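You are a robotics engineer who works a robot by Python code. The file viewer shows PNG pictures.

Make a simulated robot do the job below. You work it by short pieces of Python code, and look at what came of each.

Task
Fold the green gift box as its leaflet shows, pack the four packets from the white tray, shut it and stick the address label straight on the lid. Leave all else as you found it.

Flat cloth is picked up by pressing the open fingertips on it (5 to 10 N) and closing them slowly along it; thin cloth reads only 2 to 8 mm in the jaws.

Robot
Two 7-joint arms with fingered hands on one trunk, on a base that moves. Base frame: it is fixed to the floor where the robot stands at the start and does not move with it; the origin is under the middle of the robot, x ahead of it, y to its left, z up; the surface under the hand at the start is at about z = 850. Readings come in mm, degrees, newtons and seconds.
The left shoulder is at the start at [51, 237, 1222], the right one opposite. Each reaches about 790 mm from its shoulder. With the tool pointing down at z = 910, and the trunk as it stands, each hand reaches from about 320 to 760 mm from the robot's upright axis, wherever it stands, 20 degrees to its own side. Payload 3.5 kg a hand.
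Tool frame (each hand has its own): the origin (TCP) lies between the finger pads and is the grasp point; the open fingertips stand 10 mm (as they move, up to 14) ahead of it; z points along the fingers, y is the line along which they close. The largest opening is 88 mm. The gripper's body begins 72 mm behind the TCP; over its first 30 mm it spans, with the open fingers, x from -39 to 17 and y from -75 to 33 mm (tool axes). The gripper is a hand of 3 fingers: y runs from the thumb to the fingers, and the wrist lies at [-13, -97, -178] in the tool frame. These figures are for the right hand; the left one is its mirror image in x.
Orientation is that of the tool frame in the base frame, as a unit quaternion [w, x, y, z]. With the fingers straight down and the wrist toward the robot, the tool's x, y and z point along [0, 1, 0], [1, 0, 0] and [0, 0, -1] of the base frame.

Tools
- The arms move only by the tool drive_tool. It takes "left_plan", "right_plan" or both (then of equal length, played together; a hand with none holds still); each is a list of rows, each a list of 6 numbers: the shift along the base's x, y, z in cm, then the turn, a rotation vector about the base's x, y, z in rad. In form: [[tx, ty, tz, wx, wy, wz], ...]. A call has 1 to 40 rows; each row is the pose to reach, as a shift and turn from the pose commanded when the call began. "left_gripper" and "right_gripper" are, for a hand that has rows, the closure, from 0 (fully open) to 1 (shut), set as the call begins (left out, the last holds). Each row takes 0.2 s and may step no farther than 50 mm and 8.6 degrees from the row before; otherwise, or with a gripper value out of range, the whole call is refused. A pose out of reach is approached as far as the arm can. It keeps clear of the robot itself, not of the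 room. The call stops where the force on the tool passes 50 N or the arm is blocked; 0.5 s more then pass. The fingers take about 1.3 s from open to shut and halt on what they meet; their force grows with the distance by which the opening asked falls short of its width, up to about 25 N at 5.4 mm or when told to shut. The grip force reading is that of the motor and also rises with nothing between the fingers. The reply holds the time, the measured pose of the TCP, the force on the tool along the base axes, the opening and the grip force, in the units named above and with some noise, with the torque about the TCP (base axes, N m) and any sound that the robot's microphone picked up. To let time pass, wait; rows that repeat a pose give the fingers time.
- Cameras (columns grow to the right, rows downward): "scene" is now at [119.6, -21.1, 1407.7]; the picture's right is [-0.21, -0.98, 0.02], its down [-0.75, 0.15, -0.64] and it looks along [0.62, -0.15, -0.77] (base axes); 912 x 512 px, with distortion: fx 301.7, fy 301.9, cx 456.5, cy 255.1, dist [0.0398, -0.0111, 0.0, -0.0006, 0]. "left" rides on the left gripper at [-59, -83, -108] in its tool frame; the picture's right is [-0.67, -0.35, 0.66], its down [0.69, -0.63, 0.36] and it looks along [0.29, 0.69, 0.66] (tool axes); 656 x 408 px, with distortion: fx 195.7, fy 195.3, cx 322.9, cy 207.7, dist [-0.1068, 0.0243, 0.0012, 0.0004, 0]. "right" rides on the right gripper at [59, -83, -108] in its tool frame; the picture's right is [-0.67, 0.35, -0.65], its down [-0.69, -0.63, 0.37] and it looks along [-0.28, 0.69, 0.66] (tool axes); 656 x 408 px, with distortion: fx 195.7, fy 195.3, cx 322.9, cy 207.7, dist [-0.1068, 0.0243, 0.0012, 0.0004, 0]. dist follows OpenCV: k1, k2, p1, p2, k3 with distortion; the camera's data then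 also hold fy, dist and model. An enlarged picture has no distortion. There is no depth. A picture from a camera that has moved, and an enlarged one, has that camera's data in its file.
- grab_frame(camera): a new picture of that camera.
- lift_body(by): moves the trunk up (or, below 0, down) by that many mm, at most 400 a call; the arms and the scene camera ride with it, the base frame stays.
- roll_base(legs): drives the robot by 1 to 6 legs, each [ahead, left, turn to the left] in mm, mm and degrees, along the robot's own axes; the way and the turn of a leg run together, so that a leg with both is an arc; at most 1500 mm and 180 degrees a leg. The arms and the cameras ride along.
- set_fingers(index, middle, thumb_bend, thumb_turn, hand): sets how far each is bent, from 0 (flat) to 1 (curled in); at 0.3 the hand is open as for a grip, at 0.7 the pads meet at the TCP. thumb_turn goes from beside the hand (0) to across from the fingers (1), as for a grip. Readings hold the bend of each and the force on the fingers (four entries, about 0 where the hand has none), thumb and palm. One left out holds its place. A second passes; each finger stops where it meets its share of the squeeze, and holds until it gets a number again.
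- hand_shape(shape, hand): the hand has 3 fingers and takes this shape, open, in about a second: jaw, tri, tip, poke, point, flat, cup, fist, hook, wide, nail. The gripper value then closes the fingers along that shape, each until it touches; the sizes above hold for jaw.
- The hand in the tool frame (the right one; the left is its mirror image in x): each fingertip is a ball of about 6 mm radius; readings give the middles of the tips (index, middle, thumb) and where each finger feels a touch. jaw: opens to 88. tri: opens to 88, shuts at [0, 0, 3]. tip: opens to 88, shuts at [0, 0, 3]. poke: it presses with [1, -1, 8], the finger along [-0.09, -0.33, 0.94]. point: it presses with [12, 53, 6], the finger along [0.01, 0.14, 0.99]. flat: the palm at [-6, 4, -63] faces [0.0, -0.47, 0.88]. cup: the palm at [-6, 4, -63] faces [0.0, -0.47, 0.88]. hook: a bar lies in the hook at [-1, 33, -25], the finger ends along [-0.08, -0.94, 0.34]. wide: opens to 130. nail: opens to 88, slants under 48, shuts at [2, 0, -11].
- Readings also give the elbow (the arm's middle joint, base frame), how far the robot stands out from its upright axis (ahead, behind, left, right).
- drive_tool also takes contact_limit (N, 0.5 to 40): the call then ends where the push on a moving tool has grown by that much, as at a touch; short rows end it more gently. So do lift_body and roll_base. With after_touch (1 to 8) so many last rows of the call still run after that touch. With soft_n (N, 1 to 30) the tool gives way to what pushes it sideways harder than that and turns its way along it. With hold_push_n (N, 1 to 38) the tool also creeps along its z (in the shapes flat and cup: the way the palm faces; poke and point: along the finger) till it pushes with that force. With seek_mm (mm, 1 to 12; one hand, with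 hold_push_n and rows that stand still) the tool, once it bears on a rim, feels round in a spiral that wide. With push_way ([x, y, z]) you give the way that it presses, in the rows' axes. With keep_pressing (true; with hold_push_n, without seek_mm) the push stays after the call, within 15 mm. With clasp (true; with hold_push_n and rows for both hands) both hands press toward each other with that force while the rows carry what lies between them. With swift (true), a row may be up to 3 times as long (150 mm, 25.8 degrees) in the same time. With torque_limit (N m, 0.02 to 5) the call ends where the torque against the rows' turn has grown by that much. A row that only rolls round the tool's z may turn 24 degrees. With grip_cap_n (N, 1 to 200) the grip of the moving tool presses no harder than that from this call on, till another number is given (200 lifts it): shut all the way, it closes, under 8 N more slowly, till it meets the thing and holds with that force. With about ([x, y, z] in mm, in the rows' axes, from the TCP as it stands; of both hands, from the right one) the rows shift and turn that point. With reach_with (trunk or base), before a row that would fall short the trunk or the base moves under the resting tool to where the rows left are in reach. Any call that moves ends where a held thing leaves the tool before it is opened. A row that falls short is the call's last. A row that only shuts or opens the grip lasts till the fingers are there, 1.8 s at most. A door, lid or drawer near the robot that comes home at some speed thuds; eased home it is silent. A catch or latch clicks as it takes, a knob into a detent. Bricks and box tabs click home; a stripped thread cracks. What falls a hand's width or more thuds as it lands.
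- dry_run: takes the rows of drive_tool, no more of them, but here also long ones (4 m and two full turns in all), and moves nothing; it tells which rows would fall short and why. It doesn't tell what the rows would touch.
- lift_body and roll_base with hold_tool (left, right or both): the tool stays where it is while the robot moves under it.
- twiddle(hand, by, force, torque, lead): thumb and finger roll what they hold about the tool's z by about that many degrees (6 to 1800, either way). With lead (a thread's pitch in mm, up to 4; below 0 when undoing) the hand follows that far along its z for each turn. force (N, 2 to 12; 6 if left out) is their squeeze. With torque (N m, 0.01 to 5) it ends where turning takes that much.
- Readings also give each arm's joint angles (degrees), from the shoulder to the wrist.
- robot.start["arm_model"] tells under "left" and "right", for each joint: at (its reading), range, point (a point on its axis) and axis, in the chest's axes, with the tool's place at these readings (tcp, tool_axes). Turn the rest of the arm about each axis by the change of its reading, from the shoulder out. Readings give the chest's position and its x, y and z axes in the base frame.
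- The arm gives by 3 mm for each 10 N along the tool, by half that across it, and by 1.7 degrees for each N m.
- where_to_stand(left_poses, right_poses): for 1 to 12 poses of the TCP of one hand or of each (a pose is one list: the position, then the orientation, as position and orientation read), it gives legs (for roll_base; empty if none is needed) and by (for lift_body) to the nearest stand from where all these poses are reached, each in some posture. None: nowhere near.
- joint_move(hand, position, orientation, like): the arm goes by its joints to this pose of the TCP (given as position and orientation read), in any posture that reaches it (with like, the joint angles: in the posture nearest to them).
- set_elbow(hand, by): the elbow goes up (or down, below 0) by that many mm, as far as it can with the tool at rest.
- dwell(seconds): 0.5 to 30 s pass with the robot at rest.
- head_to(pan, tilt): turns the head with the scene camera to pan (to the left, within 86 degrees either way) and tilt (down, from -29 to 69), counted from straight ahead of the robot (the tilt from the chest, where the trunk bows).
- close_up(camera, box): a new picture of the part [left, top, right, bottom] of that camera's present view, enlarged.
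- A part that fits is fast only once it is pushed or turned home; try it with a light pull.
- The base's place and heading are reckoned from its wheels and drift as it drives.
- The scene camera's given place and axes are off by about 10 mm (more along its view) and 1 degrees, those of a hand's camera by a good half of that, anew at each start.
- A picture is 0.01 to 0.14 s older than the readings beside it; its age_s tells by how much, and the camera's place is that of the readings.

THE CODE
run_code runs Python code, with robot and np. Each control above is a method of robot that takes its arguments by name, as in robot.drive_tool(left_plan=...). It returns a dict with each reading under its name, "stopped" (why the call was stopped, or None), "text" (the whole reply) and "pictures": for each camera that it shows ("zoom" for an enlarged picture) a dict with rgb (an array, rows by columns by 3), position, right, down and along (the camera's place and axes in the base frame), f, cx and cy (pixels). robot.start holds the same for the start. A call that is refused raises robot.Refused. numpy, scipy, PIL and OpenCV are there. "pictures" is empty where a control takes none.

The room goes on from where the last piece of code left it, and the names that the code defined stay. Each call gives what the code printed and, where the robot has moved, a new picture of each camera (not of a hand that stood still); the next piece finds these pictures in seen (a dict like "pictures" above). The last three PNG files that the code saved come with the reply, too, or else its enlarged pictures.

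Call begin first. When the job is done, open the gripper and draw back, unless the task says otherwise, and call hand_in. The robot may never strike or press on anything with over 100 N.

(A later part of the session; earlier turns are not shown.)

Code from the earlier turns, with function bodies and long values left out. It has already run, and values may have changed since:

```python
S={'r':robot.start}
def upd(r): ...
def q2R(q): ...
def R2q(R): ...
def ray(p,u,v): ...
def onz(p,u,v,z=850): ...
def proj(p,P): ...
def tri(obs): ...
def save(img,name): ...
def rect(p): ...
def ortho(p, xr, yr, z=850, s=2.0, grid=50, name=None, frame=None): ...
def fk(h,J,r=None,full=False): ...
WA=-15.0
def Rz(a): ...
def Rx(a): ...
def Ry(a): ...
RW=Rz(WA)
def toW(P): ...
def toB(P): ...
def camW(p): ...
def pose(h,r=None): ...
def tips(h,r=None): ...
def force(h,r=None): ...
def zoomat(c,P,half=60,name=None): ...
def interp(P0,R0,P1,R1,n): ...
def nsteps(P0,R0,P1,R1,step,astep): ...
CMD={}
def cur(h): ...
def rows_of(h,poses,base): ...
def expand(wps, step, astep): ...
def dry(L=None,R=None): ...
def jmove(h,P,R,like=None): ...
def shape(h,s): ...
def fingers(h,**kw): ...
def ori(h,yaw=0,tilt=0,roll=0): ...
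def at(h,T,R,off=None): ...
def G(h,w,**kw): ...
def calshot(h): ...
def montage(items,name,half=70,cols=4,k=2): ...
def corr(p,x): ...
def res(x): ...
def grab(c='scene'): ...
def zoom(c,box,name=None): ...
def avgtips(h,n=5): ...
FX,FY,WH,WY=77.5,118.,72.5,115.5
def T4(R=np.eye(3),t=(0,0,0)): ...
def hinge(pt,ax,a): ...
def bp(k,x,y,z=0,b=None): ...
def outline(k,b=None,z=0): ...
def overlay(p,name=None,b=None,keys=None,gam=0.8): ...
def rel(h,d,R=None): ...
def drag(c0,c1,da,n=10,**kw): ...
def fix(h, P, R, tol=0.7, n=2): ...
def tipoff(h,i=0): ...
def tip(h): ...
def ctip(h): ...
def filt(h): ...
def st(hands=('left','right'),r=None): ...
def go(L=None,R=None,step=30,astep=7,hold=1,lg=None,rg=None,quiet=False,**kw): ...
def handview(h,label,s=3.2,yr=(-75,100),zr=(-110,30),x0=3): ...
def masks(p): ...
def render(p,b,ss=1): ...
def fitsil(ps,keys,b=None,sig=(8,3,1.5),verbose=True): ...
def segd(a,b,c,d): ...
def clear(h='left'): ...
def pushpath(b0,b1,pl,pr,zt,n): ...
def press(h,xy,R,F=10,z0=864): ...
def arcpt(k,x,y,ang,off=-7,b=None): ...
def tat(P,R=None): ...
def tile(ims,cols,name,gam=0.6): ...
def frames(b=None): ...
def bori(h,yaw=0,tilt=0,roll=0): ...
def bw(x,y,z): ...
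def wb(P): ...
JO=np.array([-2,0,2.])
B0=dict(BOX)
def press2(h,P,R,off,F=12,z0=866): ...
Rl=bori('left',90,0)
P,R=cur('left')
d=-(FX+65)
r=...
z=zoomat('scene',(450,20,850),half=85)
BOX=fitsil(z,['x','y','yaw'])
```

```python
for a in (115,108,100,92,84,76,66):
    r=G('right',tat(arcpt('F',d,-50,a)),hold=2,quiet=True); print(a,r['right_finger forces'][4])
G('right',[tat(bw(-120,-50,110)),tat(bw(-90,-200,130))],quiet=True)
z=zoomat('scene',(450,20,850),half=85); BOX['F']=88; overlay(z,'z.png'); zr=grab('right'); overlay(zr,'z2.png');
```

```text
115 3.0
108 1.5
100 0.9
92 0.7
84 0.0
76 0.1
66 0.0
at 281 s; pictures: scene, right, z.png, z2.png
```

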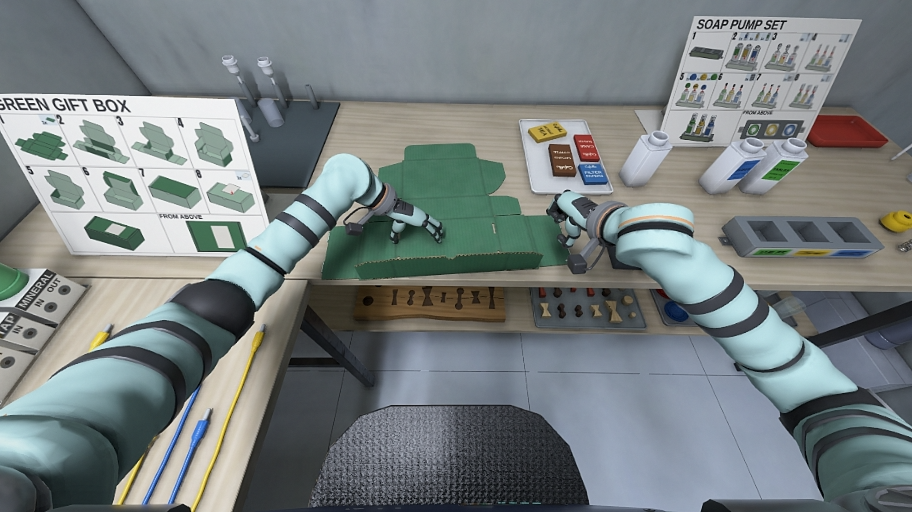

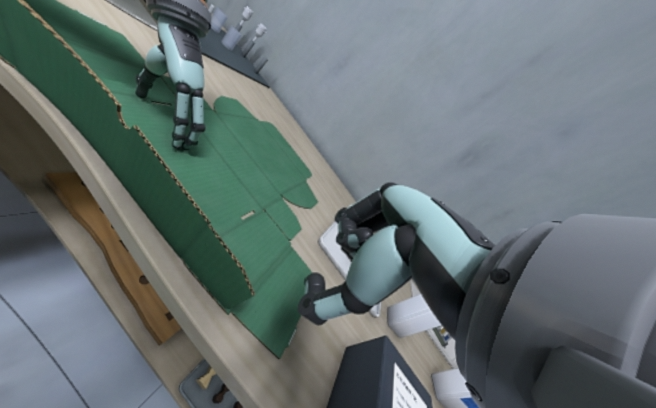

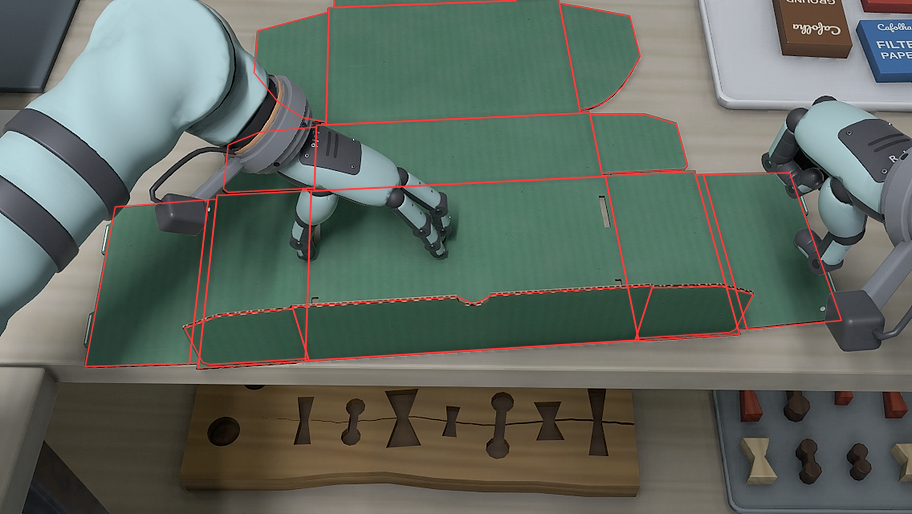

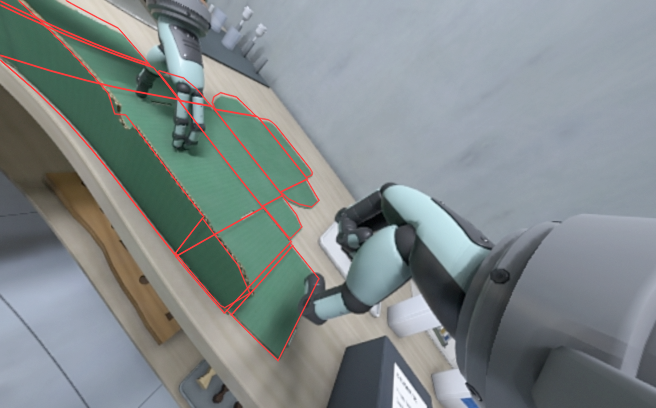

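```python
go(L=rel('left',(0,0,40)),R=rel('right',(0,0,40)),quiet=True)
go(L=([380,130,1080],ori('left',45,5)),R=([340,-200,1080],ori('right',45,10)),quiet=True)
def base():
    b=S['r']['robot x, y, heading']; p=toW([b[0],b[1],0]); return p[0],p[1],b[2]-WA
def roll_to(x,y,a):
    bx,by,ba=base(); d=Rz(-ba)@np.array([x-bx,y-by,0]); legs=[]
    if np.hypot(d[0],d[1])>3: legs.append([float(d[0]),float(d[1]),0])
    if abs(a-ba)>0.5: legs.append([0,0,float(a-ba)])
    r=upd(robot.roll_base(legs=legs)); CMD.clear(); print('base',np.round(base(),1),r['stopped'])
roll_to(10,-110,20)
upd(robot.head_to(pan=-5,tilt=50))
shape('right','flat'); upd(robot.dwell(seconds=1)); print(S['r']['right_fingertips'],S['r']['right_bend'])
z=zoomat('scene',(520,20,850),half=115); BOX=fitsil(z,['x','y','yaw','F']); overlay(z,'z.png');
```

```text
base [  14.8 -112.3   20.4] None
right flat [[9.4, 79.8, -17.8], [-8.8, 82.6, -9.6], [41.4, 42.6, -36.5]] [0.03, 0.05, 0.34, 0.22]
[[8.2, 80.7, -21.5], [-8.4, 88.5, -15.6], [34.4, 48.4, -39.0]] [0.0, 0.0, 0.32, 0.0]
{'x': 449.6, 'y': 12.4, 'yaw': 5.6, 'F': 88.0}
at 292 s; pictures: scene, right, left, z.png
```

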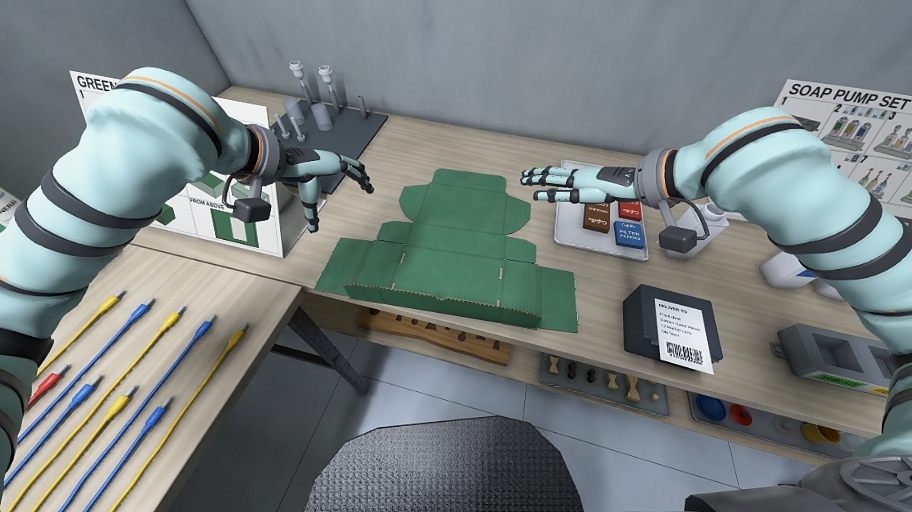

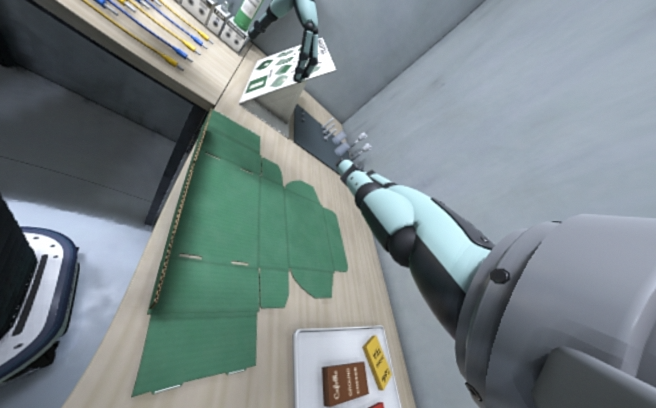

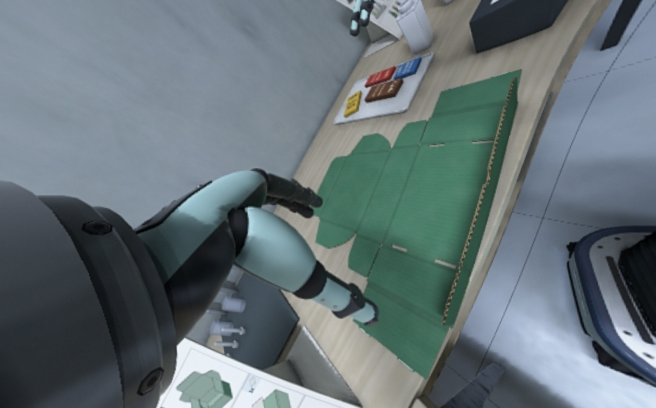

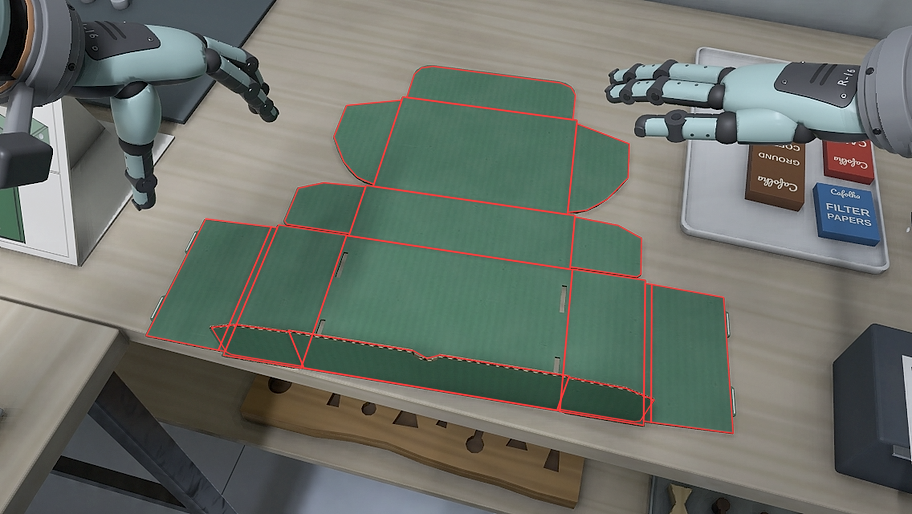

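```python
def flat(h,yaw,slope,roll):
    s=1 if h=='right' else -1
    return Rz(BOX['yaw'])@Rz(s*yaw)@Ry(slope)@Rx(s*roll)@ori(h,0,41)
MID=np.array([-8.4,88.5,-15.6]); IDX=np.array([8.2,80.7,-21.5])
KEY={'wrist':(-13,-97,-178),'flange':(-13,-55,-112),'cam':(59,-83,-108)}
def keypts(h,PR):
    P,R=PR; s=np.array([1 if h=='right' else -1,1,1])
    return {k:np.round(P+R@(np.array(v)*s)).astype(int).tolist() for k,v in KEY.items()}
t=at('right',bw(215,-120,14),flat('right',80,20,22),MID); print(keypts('right',t)); dry(R=t)
Rl=bori('left',0,0)
pw=bp('F',-FX-52,20); print(pw)
dry(L=[(pw+[0,0,60],Rl),(pw,Rl),(pw+[20,0,170],Rz(BOX['yaw'])@ori('left',0,-22))])
G('left',(pw+[0,0,70],Rl),lg=0.55)
G('left',(pw+[0,0,2],Rl),step=15)
overlay(grab('left'),'z.png');
```

```text
{'wrist': [662, -318, 947], 'flange': [659, -254, 902], 'cam': [583, -263, 915]}
every row is in reach
right fingertips at the last pose, as now bent (base frame): [[805.0, -6.0, 871.0], [824.0, -6.0, 863.0], [769.0, -30.0, 886.0]]
[368.7  24.5 903. ]
every row is in reach
left fingertips at the last pose, as now bent (base frame): [[619.0, 163.0, 1051.0], [621.0, 177.0, 1051.0], [528.0, 183.0, 1090.0]]
L P [366.   22.8 971.9] tip [391.8  20.7 968.3] F [-0.3  0.8  0.6] ff [0.0, 0.0, 0.0, 0.1, 0.0] J [54, 28, -58, 127, 72, -129, 117] el [178, 281, 1058]
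L P [370.2  25.2 905.8] tip [396.   22.8 902.1] F [-0.  -0.3  0.8] ff [0.0, 0.0, 0.1, 0.0, 0.1] J [48, 28, -64, 121, 55, -113, 107] el [152, 284, 1033]
at 296 s; pictures: scene, left, z.png
```

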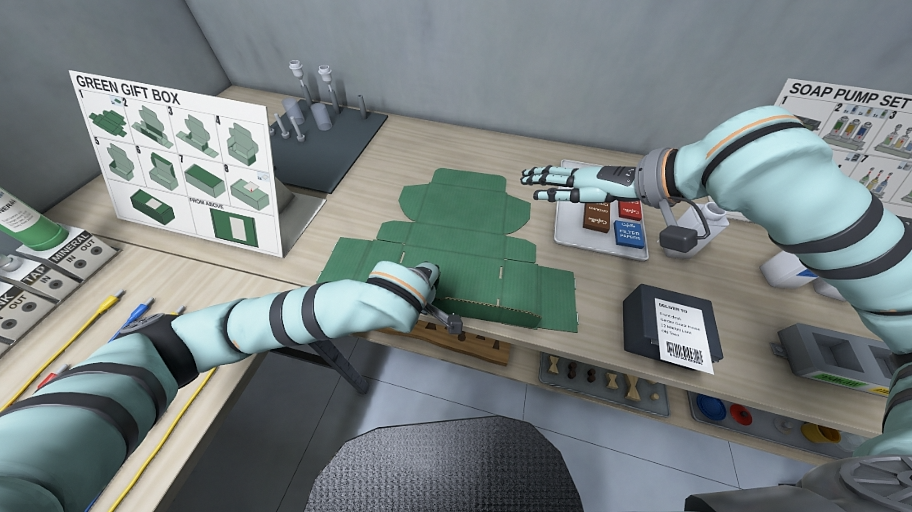

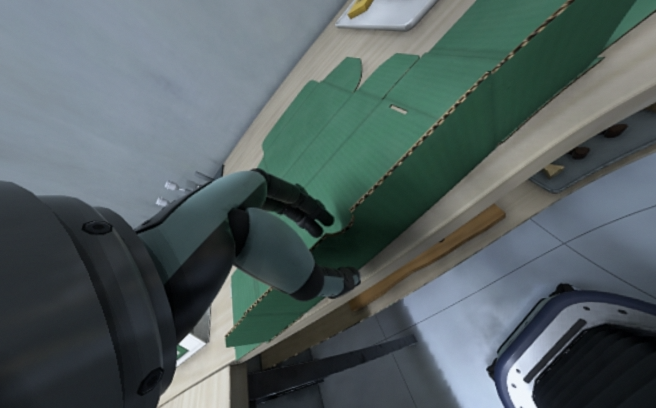

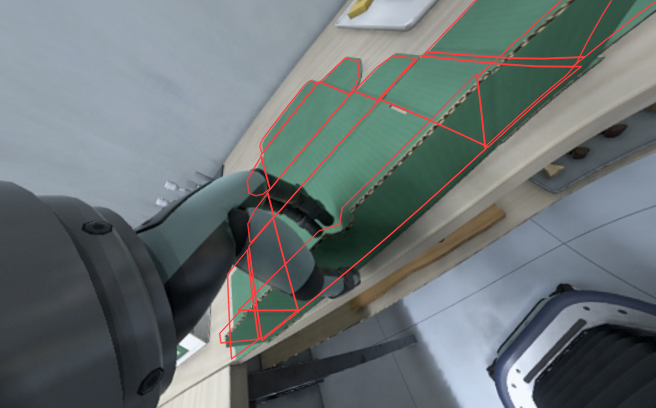

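```python
r=G('left',cur('left'),lg=1.0,hold=5,grip_cap_n=14); print(r['left_grip_width'],r['left_grasp_force'])
B0=dict(BOX); PL0=cur('left')
def liftpose(H):
    th=np.degrees(np.arcsin(H/442.)); bb=dict(B0); bb['dz']=H; bb['pitch']=-th
    M=frames(bb)['F']@np.linalg.inv(frames(B0)['F'])
    return (M[:3,:3]@PL0[0]+M[:3,3], M[:3,:3]@PL0[1]),bb
G('left',[liftpose(H)[0] for H in (10,20,40,60)],step=10,hold=2)
G('left',[liftpose(H)[0] for H in (90,120,150,170)],step=15,hold=3)
BOX=liftpose(170)[1]
z=zoomat('scene',(520,20,900),half=130); overlay(z,'z.png'); overlay(grab('right'),'z2.png');
```

```text
L P [370.2  25.2 906. ] tip [372.2  20.3 902.8] F [-0.1 -0.1  0.1] ff [9.1, 3.0, 0.0, 12.1, 0.1] J [48, 28, -64, 122, 55, -113, 107] el [152, 284, 1033]
0.0 13.4
L P [377.6  27.3 964.9] tip [379.1  22.4 961.6] F [ 0.  -0.1 -0.7] ff [9.0, 3.2, 0.0, 12.3, 0.0] J [57, 28, -56, 120, 80, -126, 112] el [186, 281, 1068]
L P [ 391.    26.  1070.1] tip [ 391.7   21.  1066.6] F [ 0.2 -0.1 -0.6] ff [9.0, 3.4, 0.1, 12.2, 0.0] J [79, 30, -52, 107, 118, -132, 118] el [241, 275, 1183]
at 304 s; pictures: scene, left, z.png, z2.png
```

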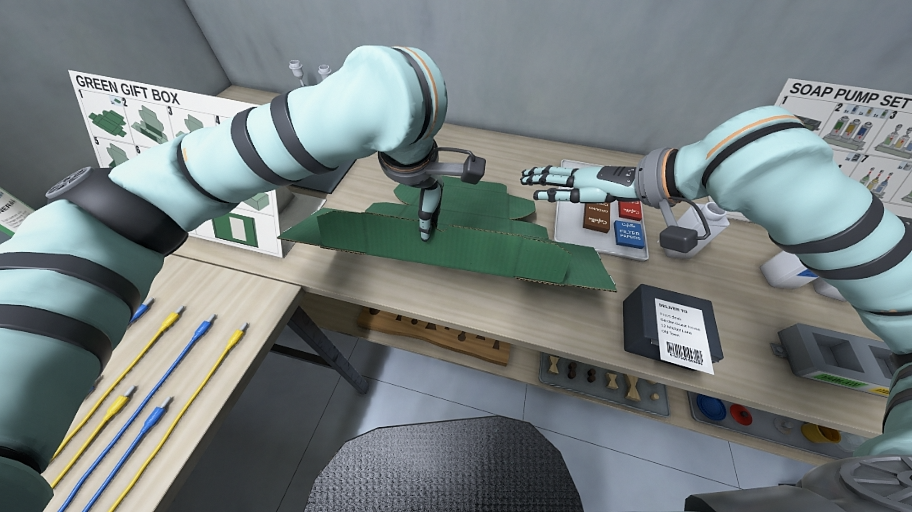

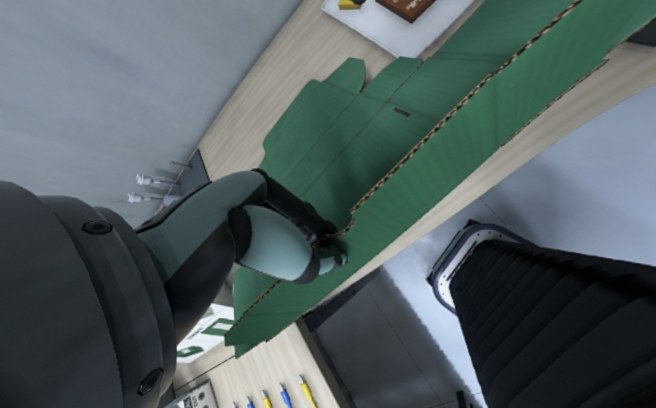

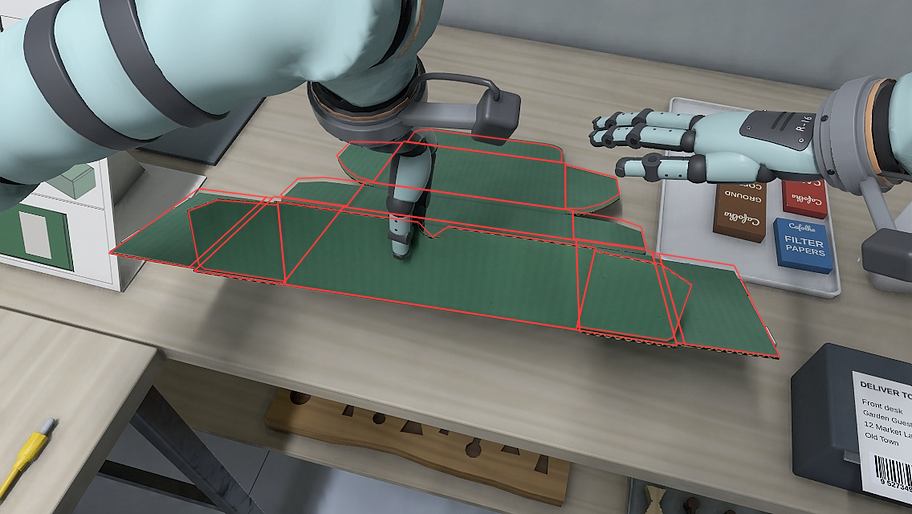

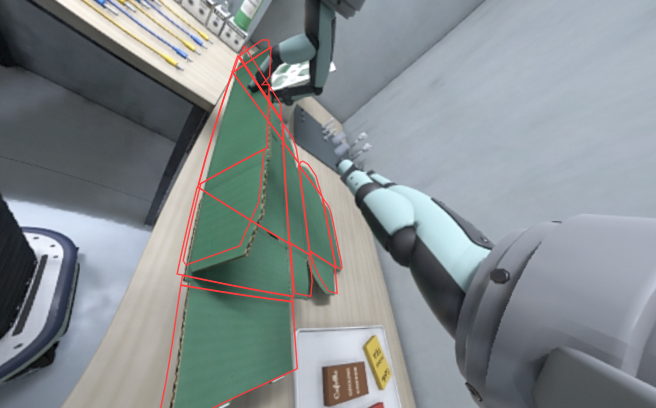

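```python
t0=at('right',bw(210,-190,130),flat('right',72,35,22),MID); t1=at('right',bw(210,-188,14),flat('right',76,33,22),MID)
print(keypts('right',t0),keypts('right',t1))
dry(R=[t0,t1])
G('right',t0); clear('right')
G('right',t1,step=15); clear('right')
z=zoomat('scene',bw(200,-170,30),half=70); overlay(z,'z.png');
```

```text
{'wrist': [638, -355, 1121], 'flange': [641, -305, 1061], 'cam': [565, -299, 1077]} {'wrist': [651, -360, 998], 'flange': [651, -308, 939], 'cam': [575, -308, 955]}
every row is in reach
right fingertips at the last pose, as now bent (base frame): [[790.0, -69.0, 873.0], [808.0, -71.0, 863.0], [754.0, -86.0, 894.0]]
R P [ 628.1 -230.1  959.2] tip [ 662.9 -159.   987.2] F [-0.1 -0.3  1. ] ff [0.0, 0.0, 0.0, 0.1, 0.0] J [39, 53, -16, 73, 120, -90, -6] el [371, -462, 1088]
elbow [ 371.4 -465.1 1087.7] wrist [ 635.3 -356.6 1121.1]
R P [ 630.1 -227.9  844.2] tip [ 659.  -155.4  875.1] F [ 0.6 -0.4  0.6] ff [0.1, 0.0, 0.1, 0.0, 0.1] J [39, 41, -16, 51, 116, -87, -30] el [368, -417, 1050]
elbow [ 370.5 -416.3 1048.3] wrist [ 647.8 -357.6 1001.2]
at 309 s; pictures: scene, right, z.png
```

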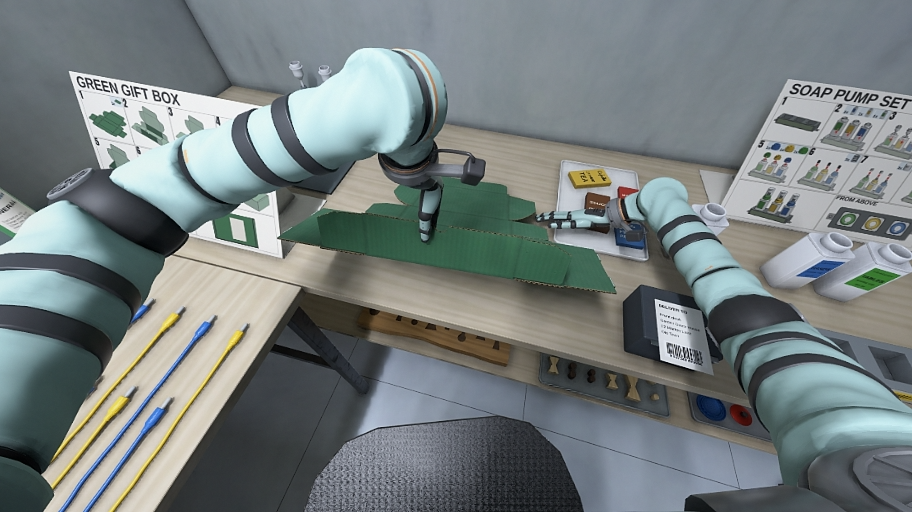

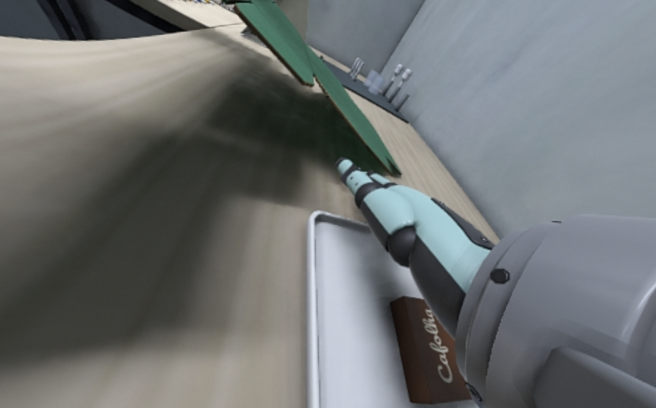

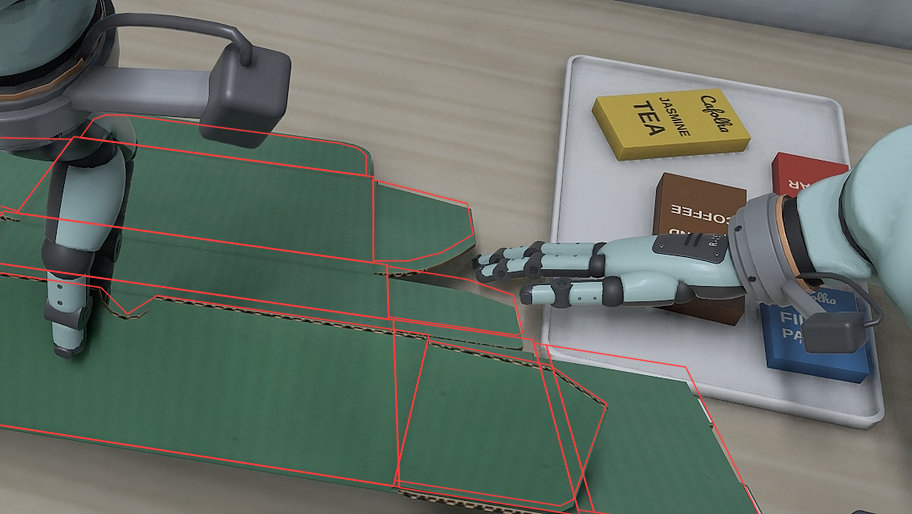

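```python
t2=at('right',bw(206,-150,11),flat('right',78,26,20),MID)
t3=at('right',bw(206,-112,14),flat('right',80,20,20),MID)
G('right',t2,step=10,astep=3); G('right',t3,step=10,astep=3)
t4=at('right',bw(212,-105,70),flat('right',82,8,8),MID); print(keypts('right',t4))
G('right',t4,step=10,astep=3,hold=2); clear('right')
```

```text
R P [ 628.3 -189.2  829.6] tip [ 652.  -119.6  870. ] F [-1.   1.   0.2] ff [0.0, 0.0, 0.0, 0.0, 0.0] J [40, 35, -13, 46, 118, -85, -40] el [371, -392, 1037]
R P [ 627.1 -149.1  824.9] tip [648.4 -83.3 872.4] F [-0.9 -1.  -0.5] ff [0.0, 0.0, 0.0, 0.1, 0.1] J [44, 30, -11, 37, 120, -86, -47] el [379, -358, 1036]
{'wrist': [665, -315, 955], 'flange': [665, -244, 922], 'cam': [590, -261, 914]}
R P [ 648.1 -134.6  860.8] tip [651.7 -78.6 923.2] F [-0.2 -0.3 -0.6] ff [0.0, 0.4, 0.0, 0.0, 0.1] J [48, 28, -3, 28, 128, -92, -65] el [390, -341, 1056]
elbow [ 392.4 -339.4 1053.6] wrist [ 662.  -314.6  957.6]
at 315 s; pictures: scene, right
```

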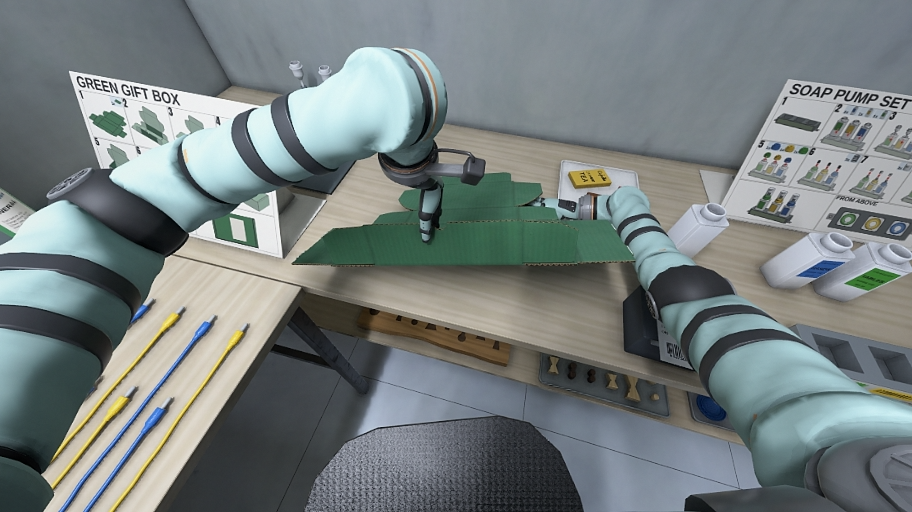

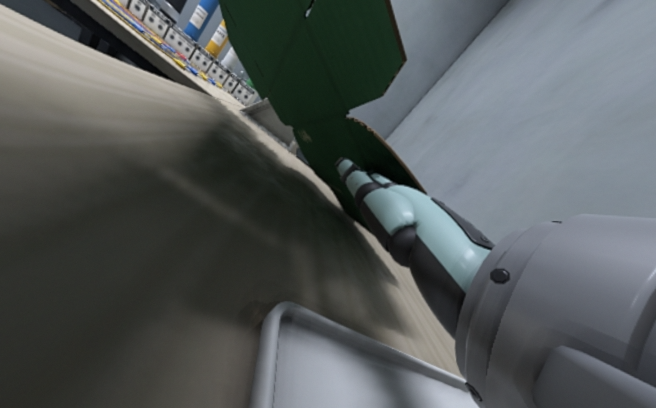

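```python
def lp(H,pitch):
    bb=dict(B0); bb['dz']=H; bb['pitch']=pitch
    M=frames(bb)['F']@np.linalg.inv(frames(B0)['F'])
    return (M[:3,:3]@PL0[0]+M[:3,3], M[:3,:3]@PL0[1]),bb
G('left',[lp(H,np.degrees(np.arctan((72-H)/295.)))[0] for H in (140,110,80,50,30)],step=12,hold=2)
BOX=lp(30,8)[1]
z=zoomat('scene',(520,20,900),half=130); overlay(z,'z.png'); st('right')
```

```text
L P [361.3  25.9 934.7] tip [363.4  19.5 932.2] F [ 0.3 -0.1 -0.1] ff [9.8, 2.8, 0.0, 12.5, 0.0] J [48, 30, -66, 129, 50, -118, 112] el [141, 293, 1036]
R P [ 648.3 -134.6  861.1] tip [650.6 -78.5 922.9] F [ 0.3  0.1 -0.7] ff [0.6, 0.0, 0.0, 0.0, 0.1] J [49, 28, -3, 27, 128, -92, -66] el [391, -340, 1054]
at 318 s; pictures: scene, left, z.png
```

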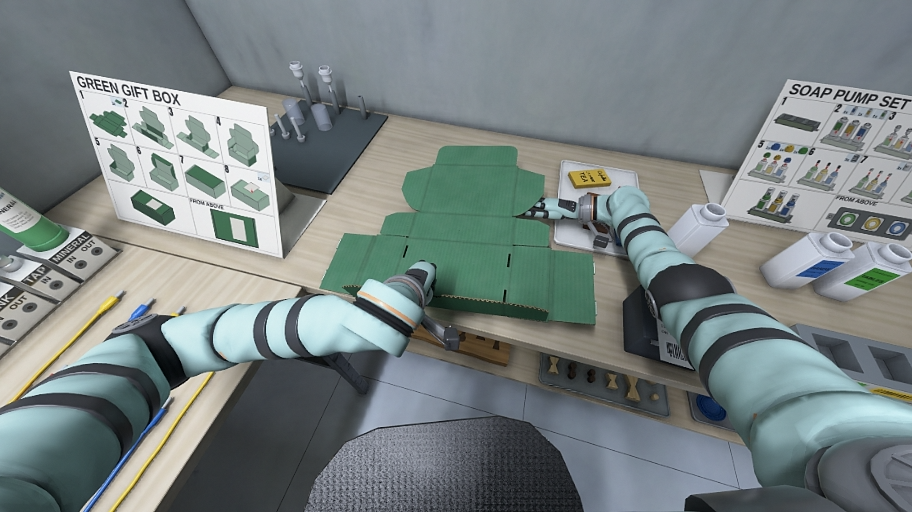

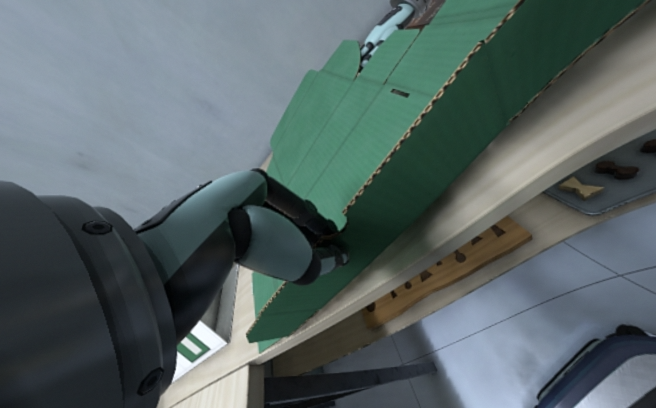

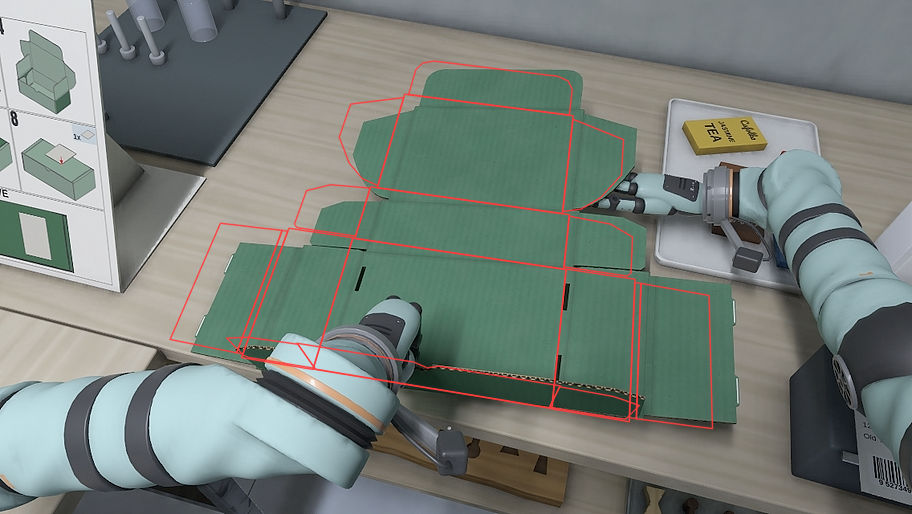

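```python
G('left',[lp(H,np.degrees(np.arctan((66-H)/290.)))[0] for H in (20,10,2)],step=6,hold=2)
G('left',cur('left'),lg=0.6,hold=5)
P,R=cur('left'); G('left',(P-R[:,2]*50,R),step=15,quiet=True)
G('left',(bw(-40,140,170),bori('left',80,0)),quiet=True)
shape('left','wide'); upd(robot.dwell(seconds=1)); print(S['r']['left_fingertips'])
BOX=lp(0,12)[1]
z=zoomat('scene',(520,20,900),half=130); BOX=fitsil(z,['x','y','yaw','pitch']); overlay(z,'z.png'); st('right')
```

```text
L P [357.3  24.5 904.9] tip [359.6  18.1 902.6] F [-0.3 -0.1  0.9] ff [9.2, 4.1, 0.1, 13.0, 0.0] J [45, 31, -72, 128, 35, -110, 111] el [130, 295, 1024]
L P [357.4  24.6 904.5] tip [381.2  22.9 906.5] F [ 0.1 -0.2  0.1] ff [0.1, 0.0, 0.1, 0.1, 0.0] J [45, 31, -72, 128, 35, -110, 111] el [127, 294, 1025]
left wide [[-4.6, 69.8, -11.7], [9.5, 68.5, -10.4], [-0.4, -69.4, -11.0]] [0.14, 0.17, 0.0, 1.0]
[[-5.6, 71.8, -12.0], [8.7, 71.2, -11.4], [-0.1, -70.0, -13.1]]
{'x': 453.2, 'y': 3.1, 'yaw': 4.3, 'pitch': 15.3}
R P [ 648.4 -134.1  861.2] tip [650.2 -76.7 922.8] F [ 0.2 -0.2 -0.9] ff [0.2, 0.0, 0.0, 0.3, 0.0] J [48, 28, -3, 28, 128, -92, -65] el [393, -338, 1050]
at 329 s; pictures: scene, left, z.png
```

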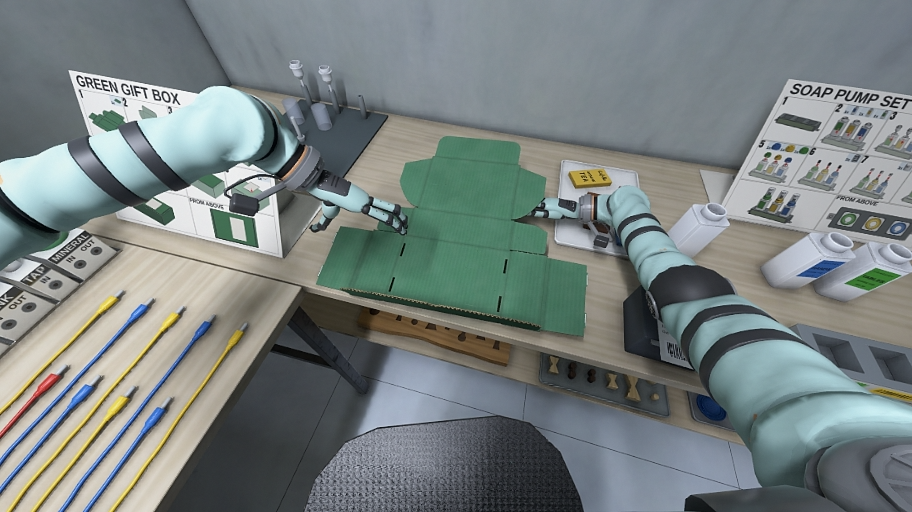

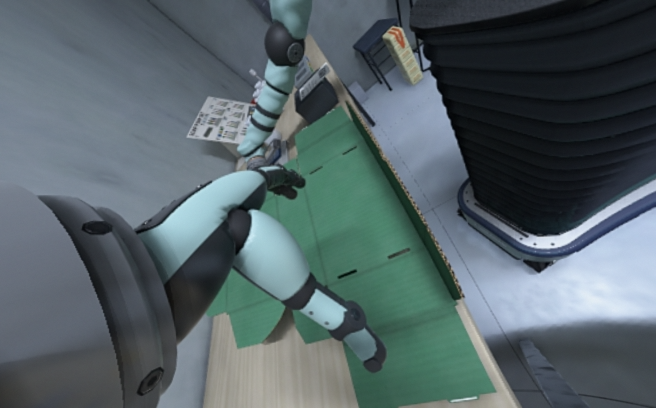

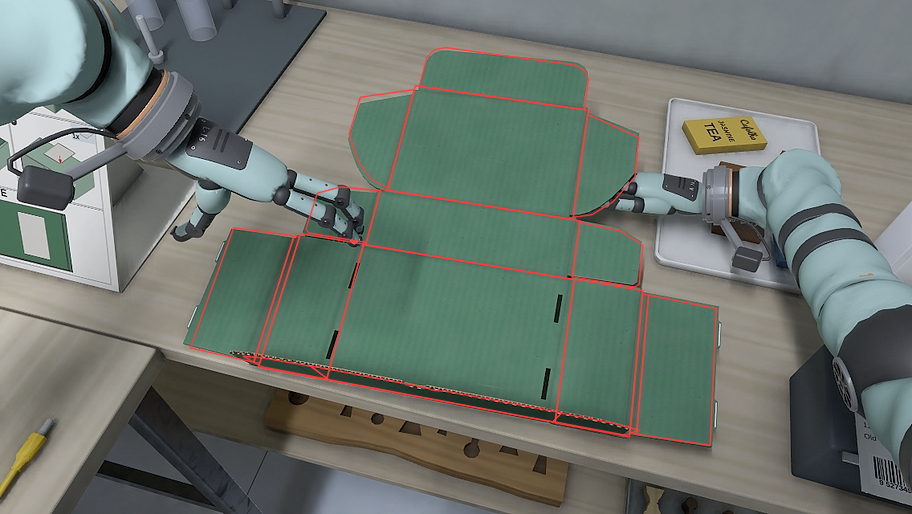

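```python
WO_=np.array([-1,0,-12.])
Rl=bori('left',90,0)
G('left',at('left',bw(3,27,60),Rl,WO_),quiet=True)
G('left',at('left',bw(4,27,20),Rl,WO_),step=8,hold=2); st('right')
G('left',at('left',bw(5,27,10),Rl,WO_),step=4,hold=2); st('right')
press2('left',bw(5,27,0),Rl,WO_,F=20,z0=859); st('right')
BOX.update(pitch=0,B=25,lid=8)
z=zoomat('scene',(520,20,900),half=130); BOX=fitsil(z,['x','y','yaw','B','lid']); overlay(z,'z.png');
```

```text
L P [456.6  31.2 861.6] tip [456.9 -40.6 874.9] F [0.3 1.4 7.1] ff [0.1, 6.6, 0.1, 0.4, 0.1] J [64, 26, -67, 71, 118, -70, -43] el [214, 269, 1093]
R P [ 648.4 -134.5  860.4] tip [650.4 -77.1 922. ] F [ 0.2 -0.7 -3.6] ff [0.0, 0.1, 0.0, 3.2, 0.0] J [48, 28, -3, 28, 127, -92, -65] el [393, -341, 1054]
L P [459.9  30.4 851.3] tip [459.6 -41.5 864.4] F [ 0.4 -0.3  7.4] ff [0.1, 6.5, 0.0, 0.5, 0.0] J [64, 24, -67, 68, 118, -70, -45] el [213, 263, 1091]
R P [ 648.7 -134.7  860.4] tip [650.6 -77.2 921.9] F [ 1.  -0.7 -3.5] ff [0.1, 0.1, 0.1, 3.1, 0.0] J [48, 28, -3, 28, 127, -92, -65] el [393, -341, 1054]
L P [458.   31.  844.6] tip [457.5 -40.8 858. ] F [-0.1  2.8 18.3] ff [0.1, 12.0, 0.0, 7.6, 0.0] J [63, 24, -66, 67, 118, -70, -46] el [214, 261, 1085]
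R P [ 647.3 -135.9  861. ] tip [649.1 -78.4 922.5] F [ 1.1 -0.9 -1.8] ff [0.0, 0.1, 0.0, 2.4, 0.0] J [49, 28, -3, 28, 128, -92, -65] el [391, -339, 1052]
{'x': 447.9, 'y': 11.8, 'yaw': 2.8, 'B': 39.8, 'lid': 4.1}
at 340 s; pictures: scene, left, z.png
```

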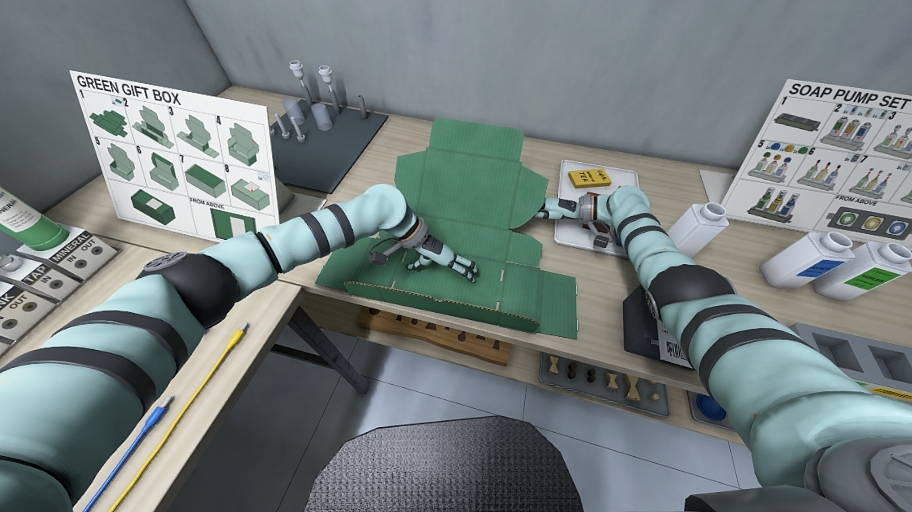

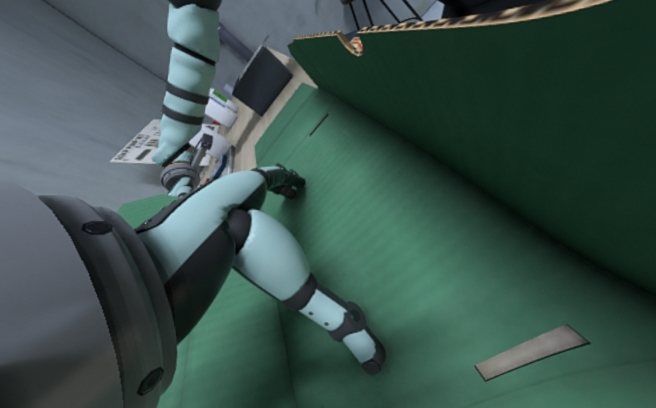

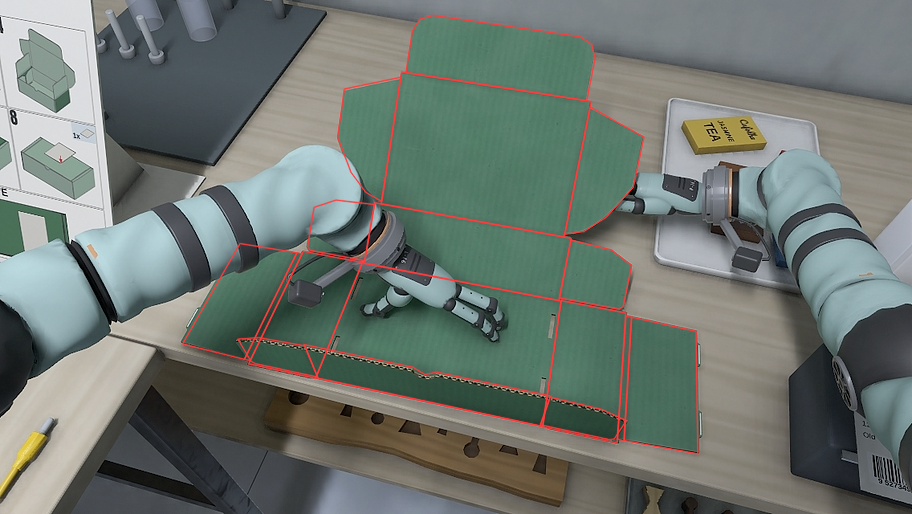

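```python
FT=np.array([34.4,48.4,-39.]); P,R=cur('right'); print(wb(P+R@FT),wb(P+R@MID))
def backpt(ang,s,y,off=-7.5):
    a=np.radians(ang); return bw(FX+s*np.cos(a)-off*np.sin(a),y,1+s*np.sin(a)+off*np.cos(a))
w=[at('right',backpt(a,s,y),flat('right',yw,8,4),FT) for a,s,y,yw in ((46,126,-135,85),(52,120,-122,87),(58,115,-110,89),(65,112,-100,91),(72,110,-95,93))]
dry(R=w)
G('right',w[:3],step=8,hold=2); G('right',w[3:],step=8,hold=2); st('left')
BOX.update(B=70,lid=4)
z=zoomat('scene',(500,20,930),half=130); BOX=fitsil(z,['x','y','yaw','B','lid']); overlay(z,'z.png');
```

```text
[ 170.6 -135.1   73.8] [218.1 -93.7  70. ]
every row is in reach
right fingertips at the last pose, as now bent (base frame): [[755.0, 62.0, 953.0], [775.0, 68.0, 953.0], [725.0, 28.0, 954.0]]
R P [ 627.7 -109.3  884.8] tip [621.4 -52.4 946.6] F [ 2.5  0.3 -0.2] ff [0.1, 0.1, 0.0, 3.6, 0.0] J [42, 28, -5, 46, 126, -90, -58] el [369, -351, 1029]
R P [601.8 -93.6 895.5] tip [591.3 -37.1 957.1] F [ 2.1 -0.4 -0.9] ff [0.1, 0.0, 0.0, 2.3, 0.0] J [40, 28, -7, 55, 126, -91, -54] el [362, -359, 1018]
L P [458.3  30.9 844.6] tip [457.7 -40.9 858. ] F [-0.9  2.6 18.8] ff [0.1, 11.7, 0.0, 6.9, 0.0] J [63, 24, -66, 67, 118, -70, -47] el [214, 261, 1085]
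{'x': 449.2, 'y': 11.7, 'yaw': 3.0, 'B': 74.4, 'lid': -0.3}
at 344 s; pictures: scene, right, z.png
```

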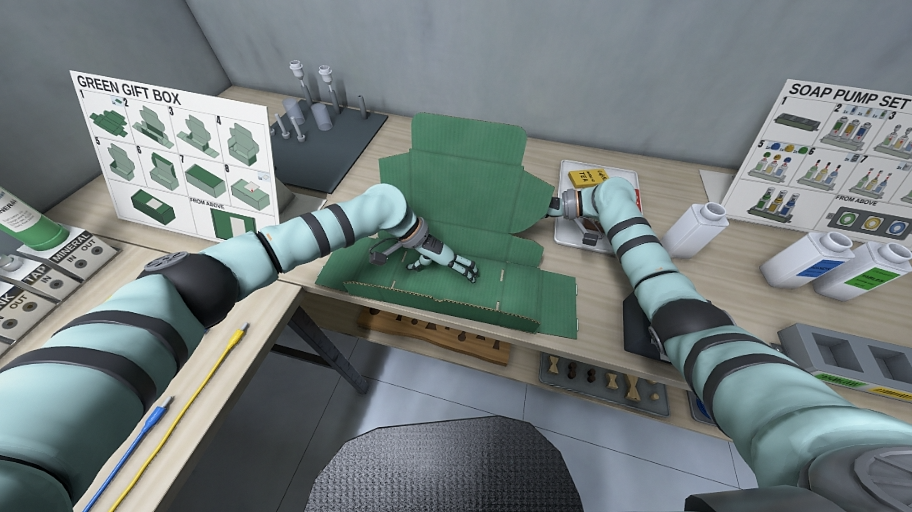

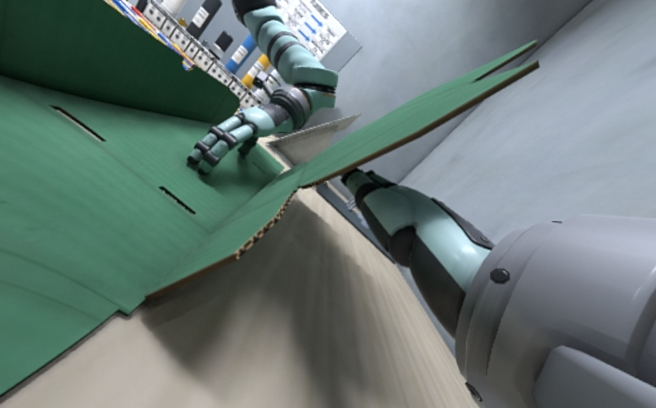

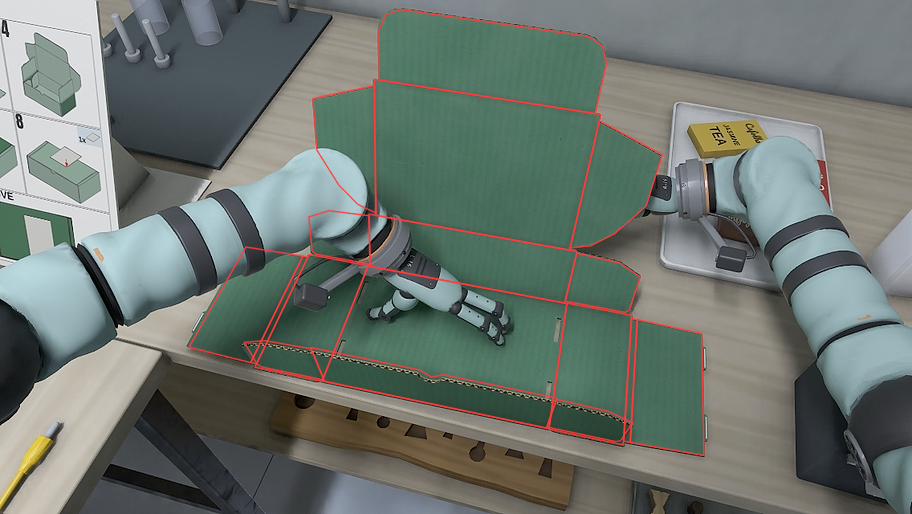

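```python
G('right',[at('right',backpt(a,110,-95),flat('right',93,8,4),FT) for a in (65,55,45,40)],step=8,hold=2)
G('left',rel('left',(0,0,30)),step=10,quiet=True)
Rl=Ry(0)@Rz(BOX['yaw'])@Ry(-8)@ori('left',65,3.4)
print(np.round(Rl,2))
G('left',at('left',bw(-25,115,35),Rl,WO_),quiet=True); print([wb(t) for t in tips('left')])
press2('left',bw(-25,115,0),Rl,WO_,F=20,z0=864); clear()
print(keypts('left',cur('left')))
BOX.update(B=45,lid=0)
z=zoomat('scene',(500,20,930),half=130); BOX=fitsil(z,['x','y','yaw','B']); overlay(z,'z.png');
```

```text
R P [635.7 -91.1 871. ] tip [625.1 -34.6 932.6] F [ 0.5  0.3 -0.7] ff [0.2, 0.0, 0.0, 0.8, 0.0] J [62, 24, -6, 6, 130, -98, -77] el [418, -287, 1104]
   ['right hand out of reach, approached as far as the arm can: row 7 (row 7: the arm is stretched; short by 5.0 mm and 0.0 degrees)']
[[ 0.9  0.5  0.2]
 [ 0.5 -0.9 -0.1]
 [ 0.1  0.1 -1. ]]
[array([ 0.7, 48.1, 44.3]), array([13.5, 55.8, 45. ]), array([-52.4, 179.5,  29.2])]
L P [420.8 126.1 849.1] tip [447.2  60.2 866.3] F [-2.3 -1.4 18.4] ff [0.0, 0.1, 0.1, 18.2, 0.0] J [51, 47, -65, 94, 95, -46, -28] el [114, 359, 1088]
leaflet clearance (axis) 212 elbow [ 114.5  357.5 1090.2] wrist [ 356.6  219.1 1021.2]
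{'wrist': [359, 225, 1007], 'flange': [389, 185, 947], 'cam': [314, 176, 931]}
{'x': 425.8, 'y': 13.1, 'yaw': -3.7, 'B': 42.3}
at 352 s; pictures: scene, right, left, z.png
```

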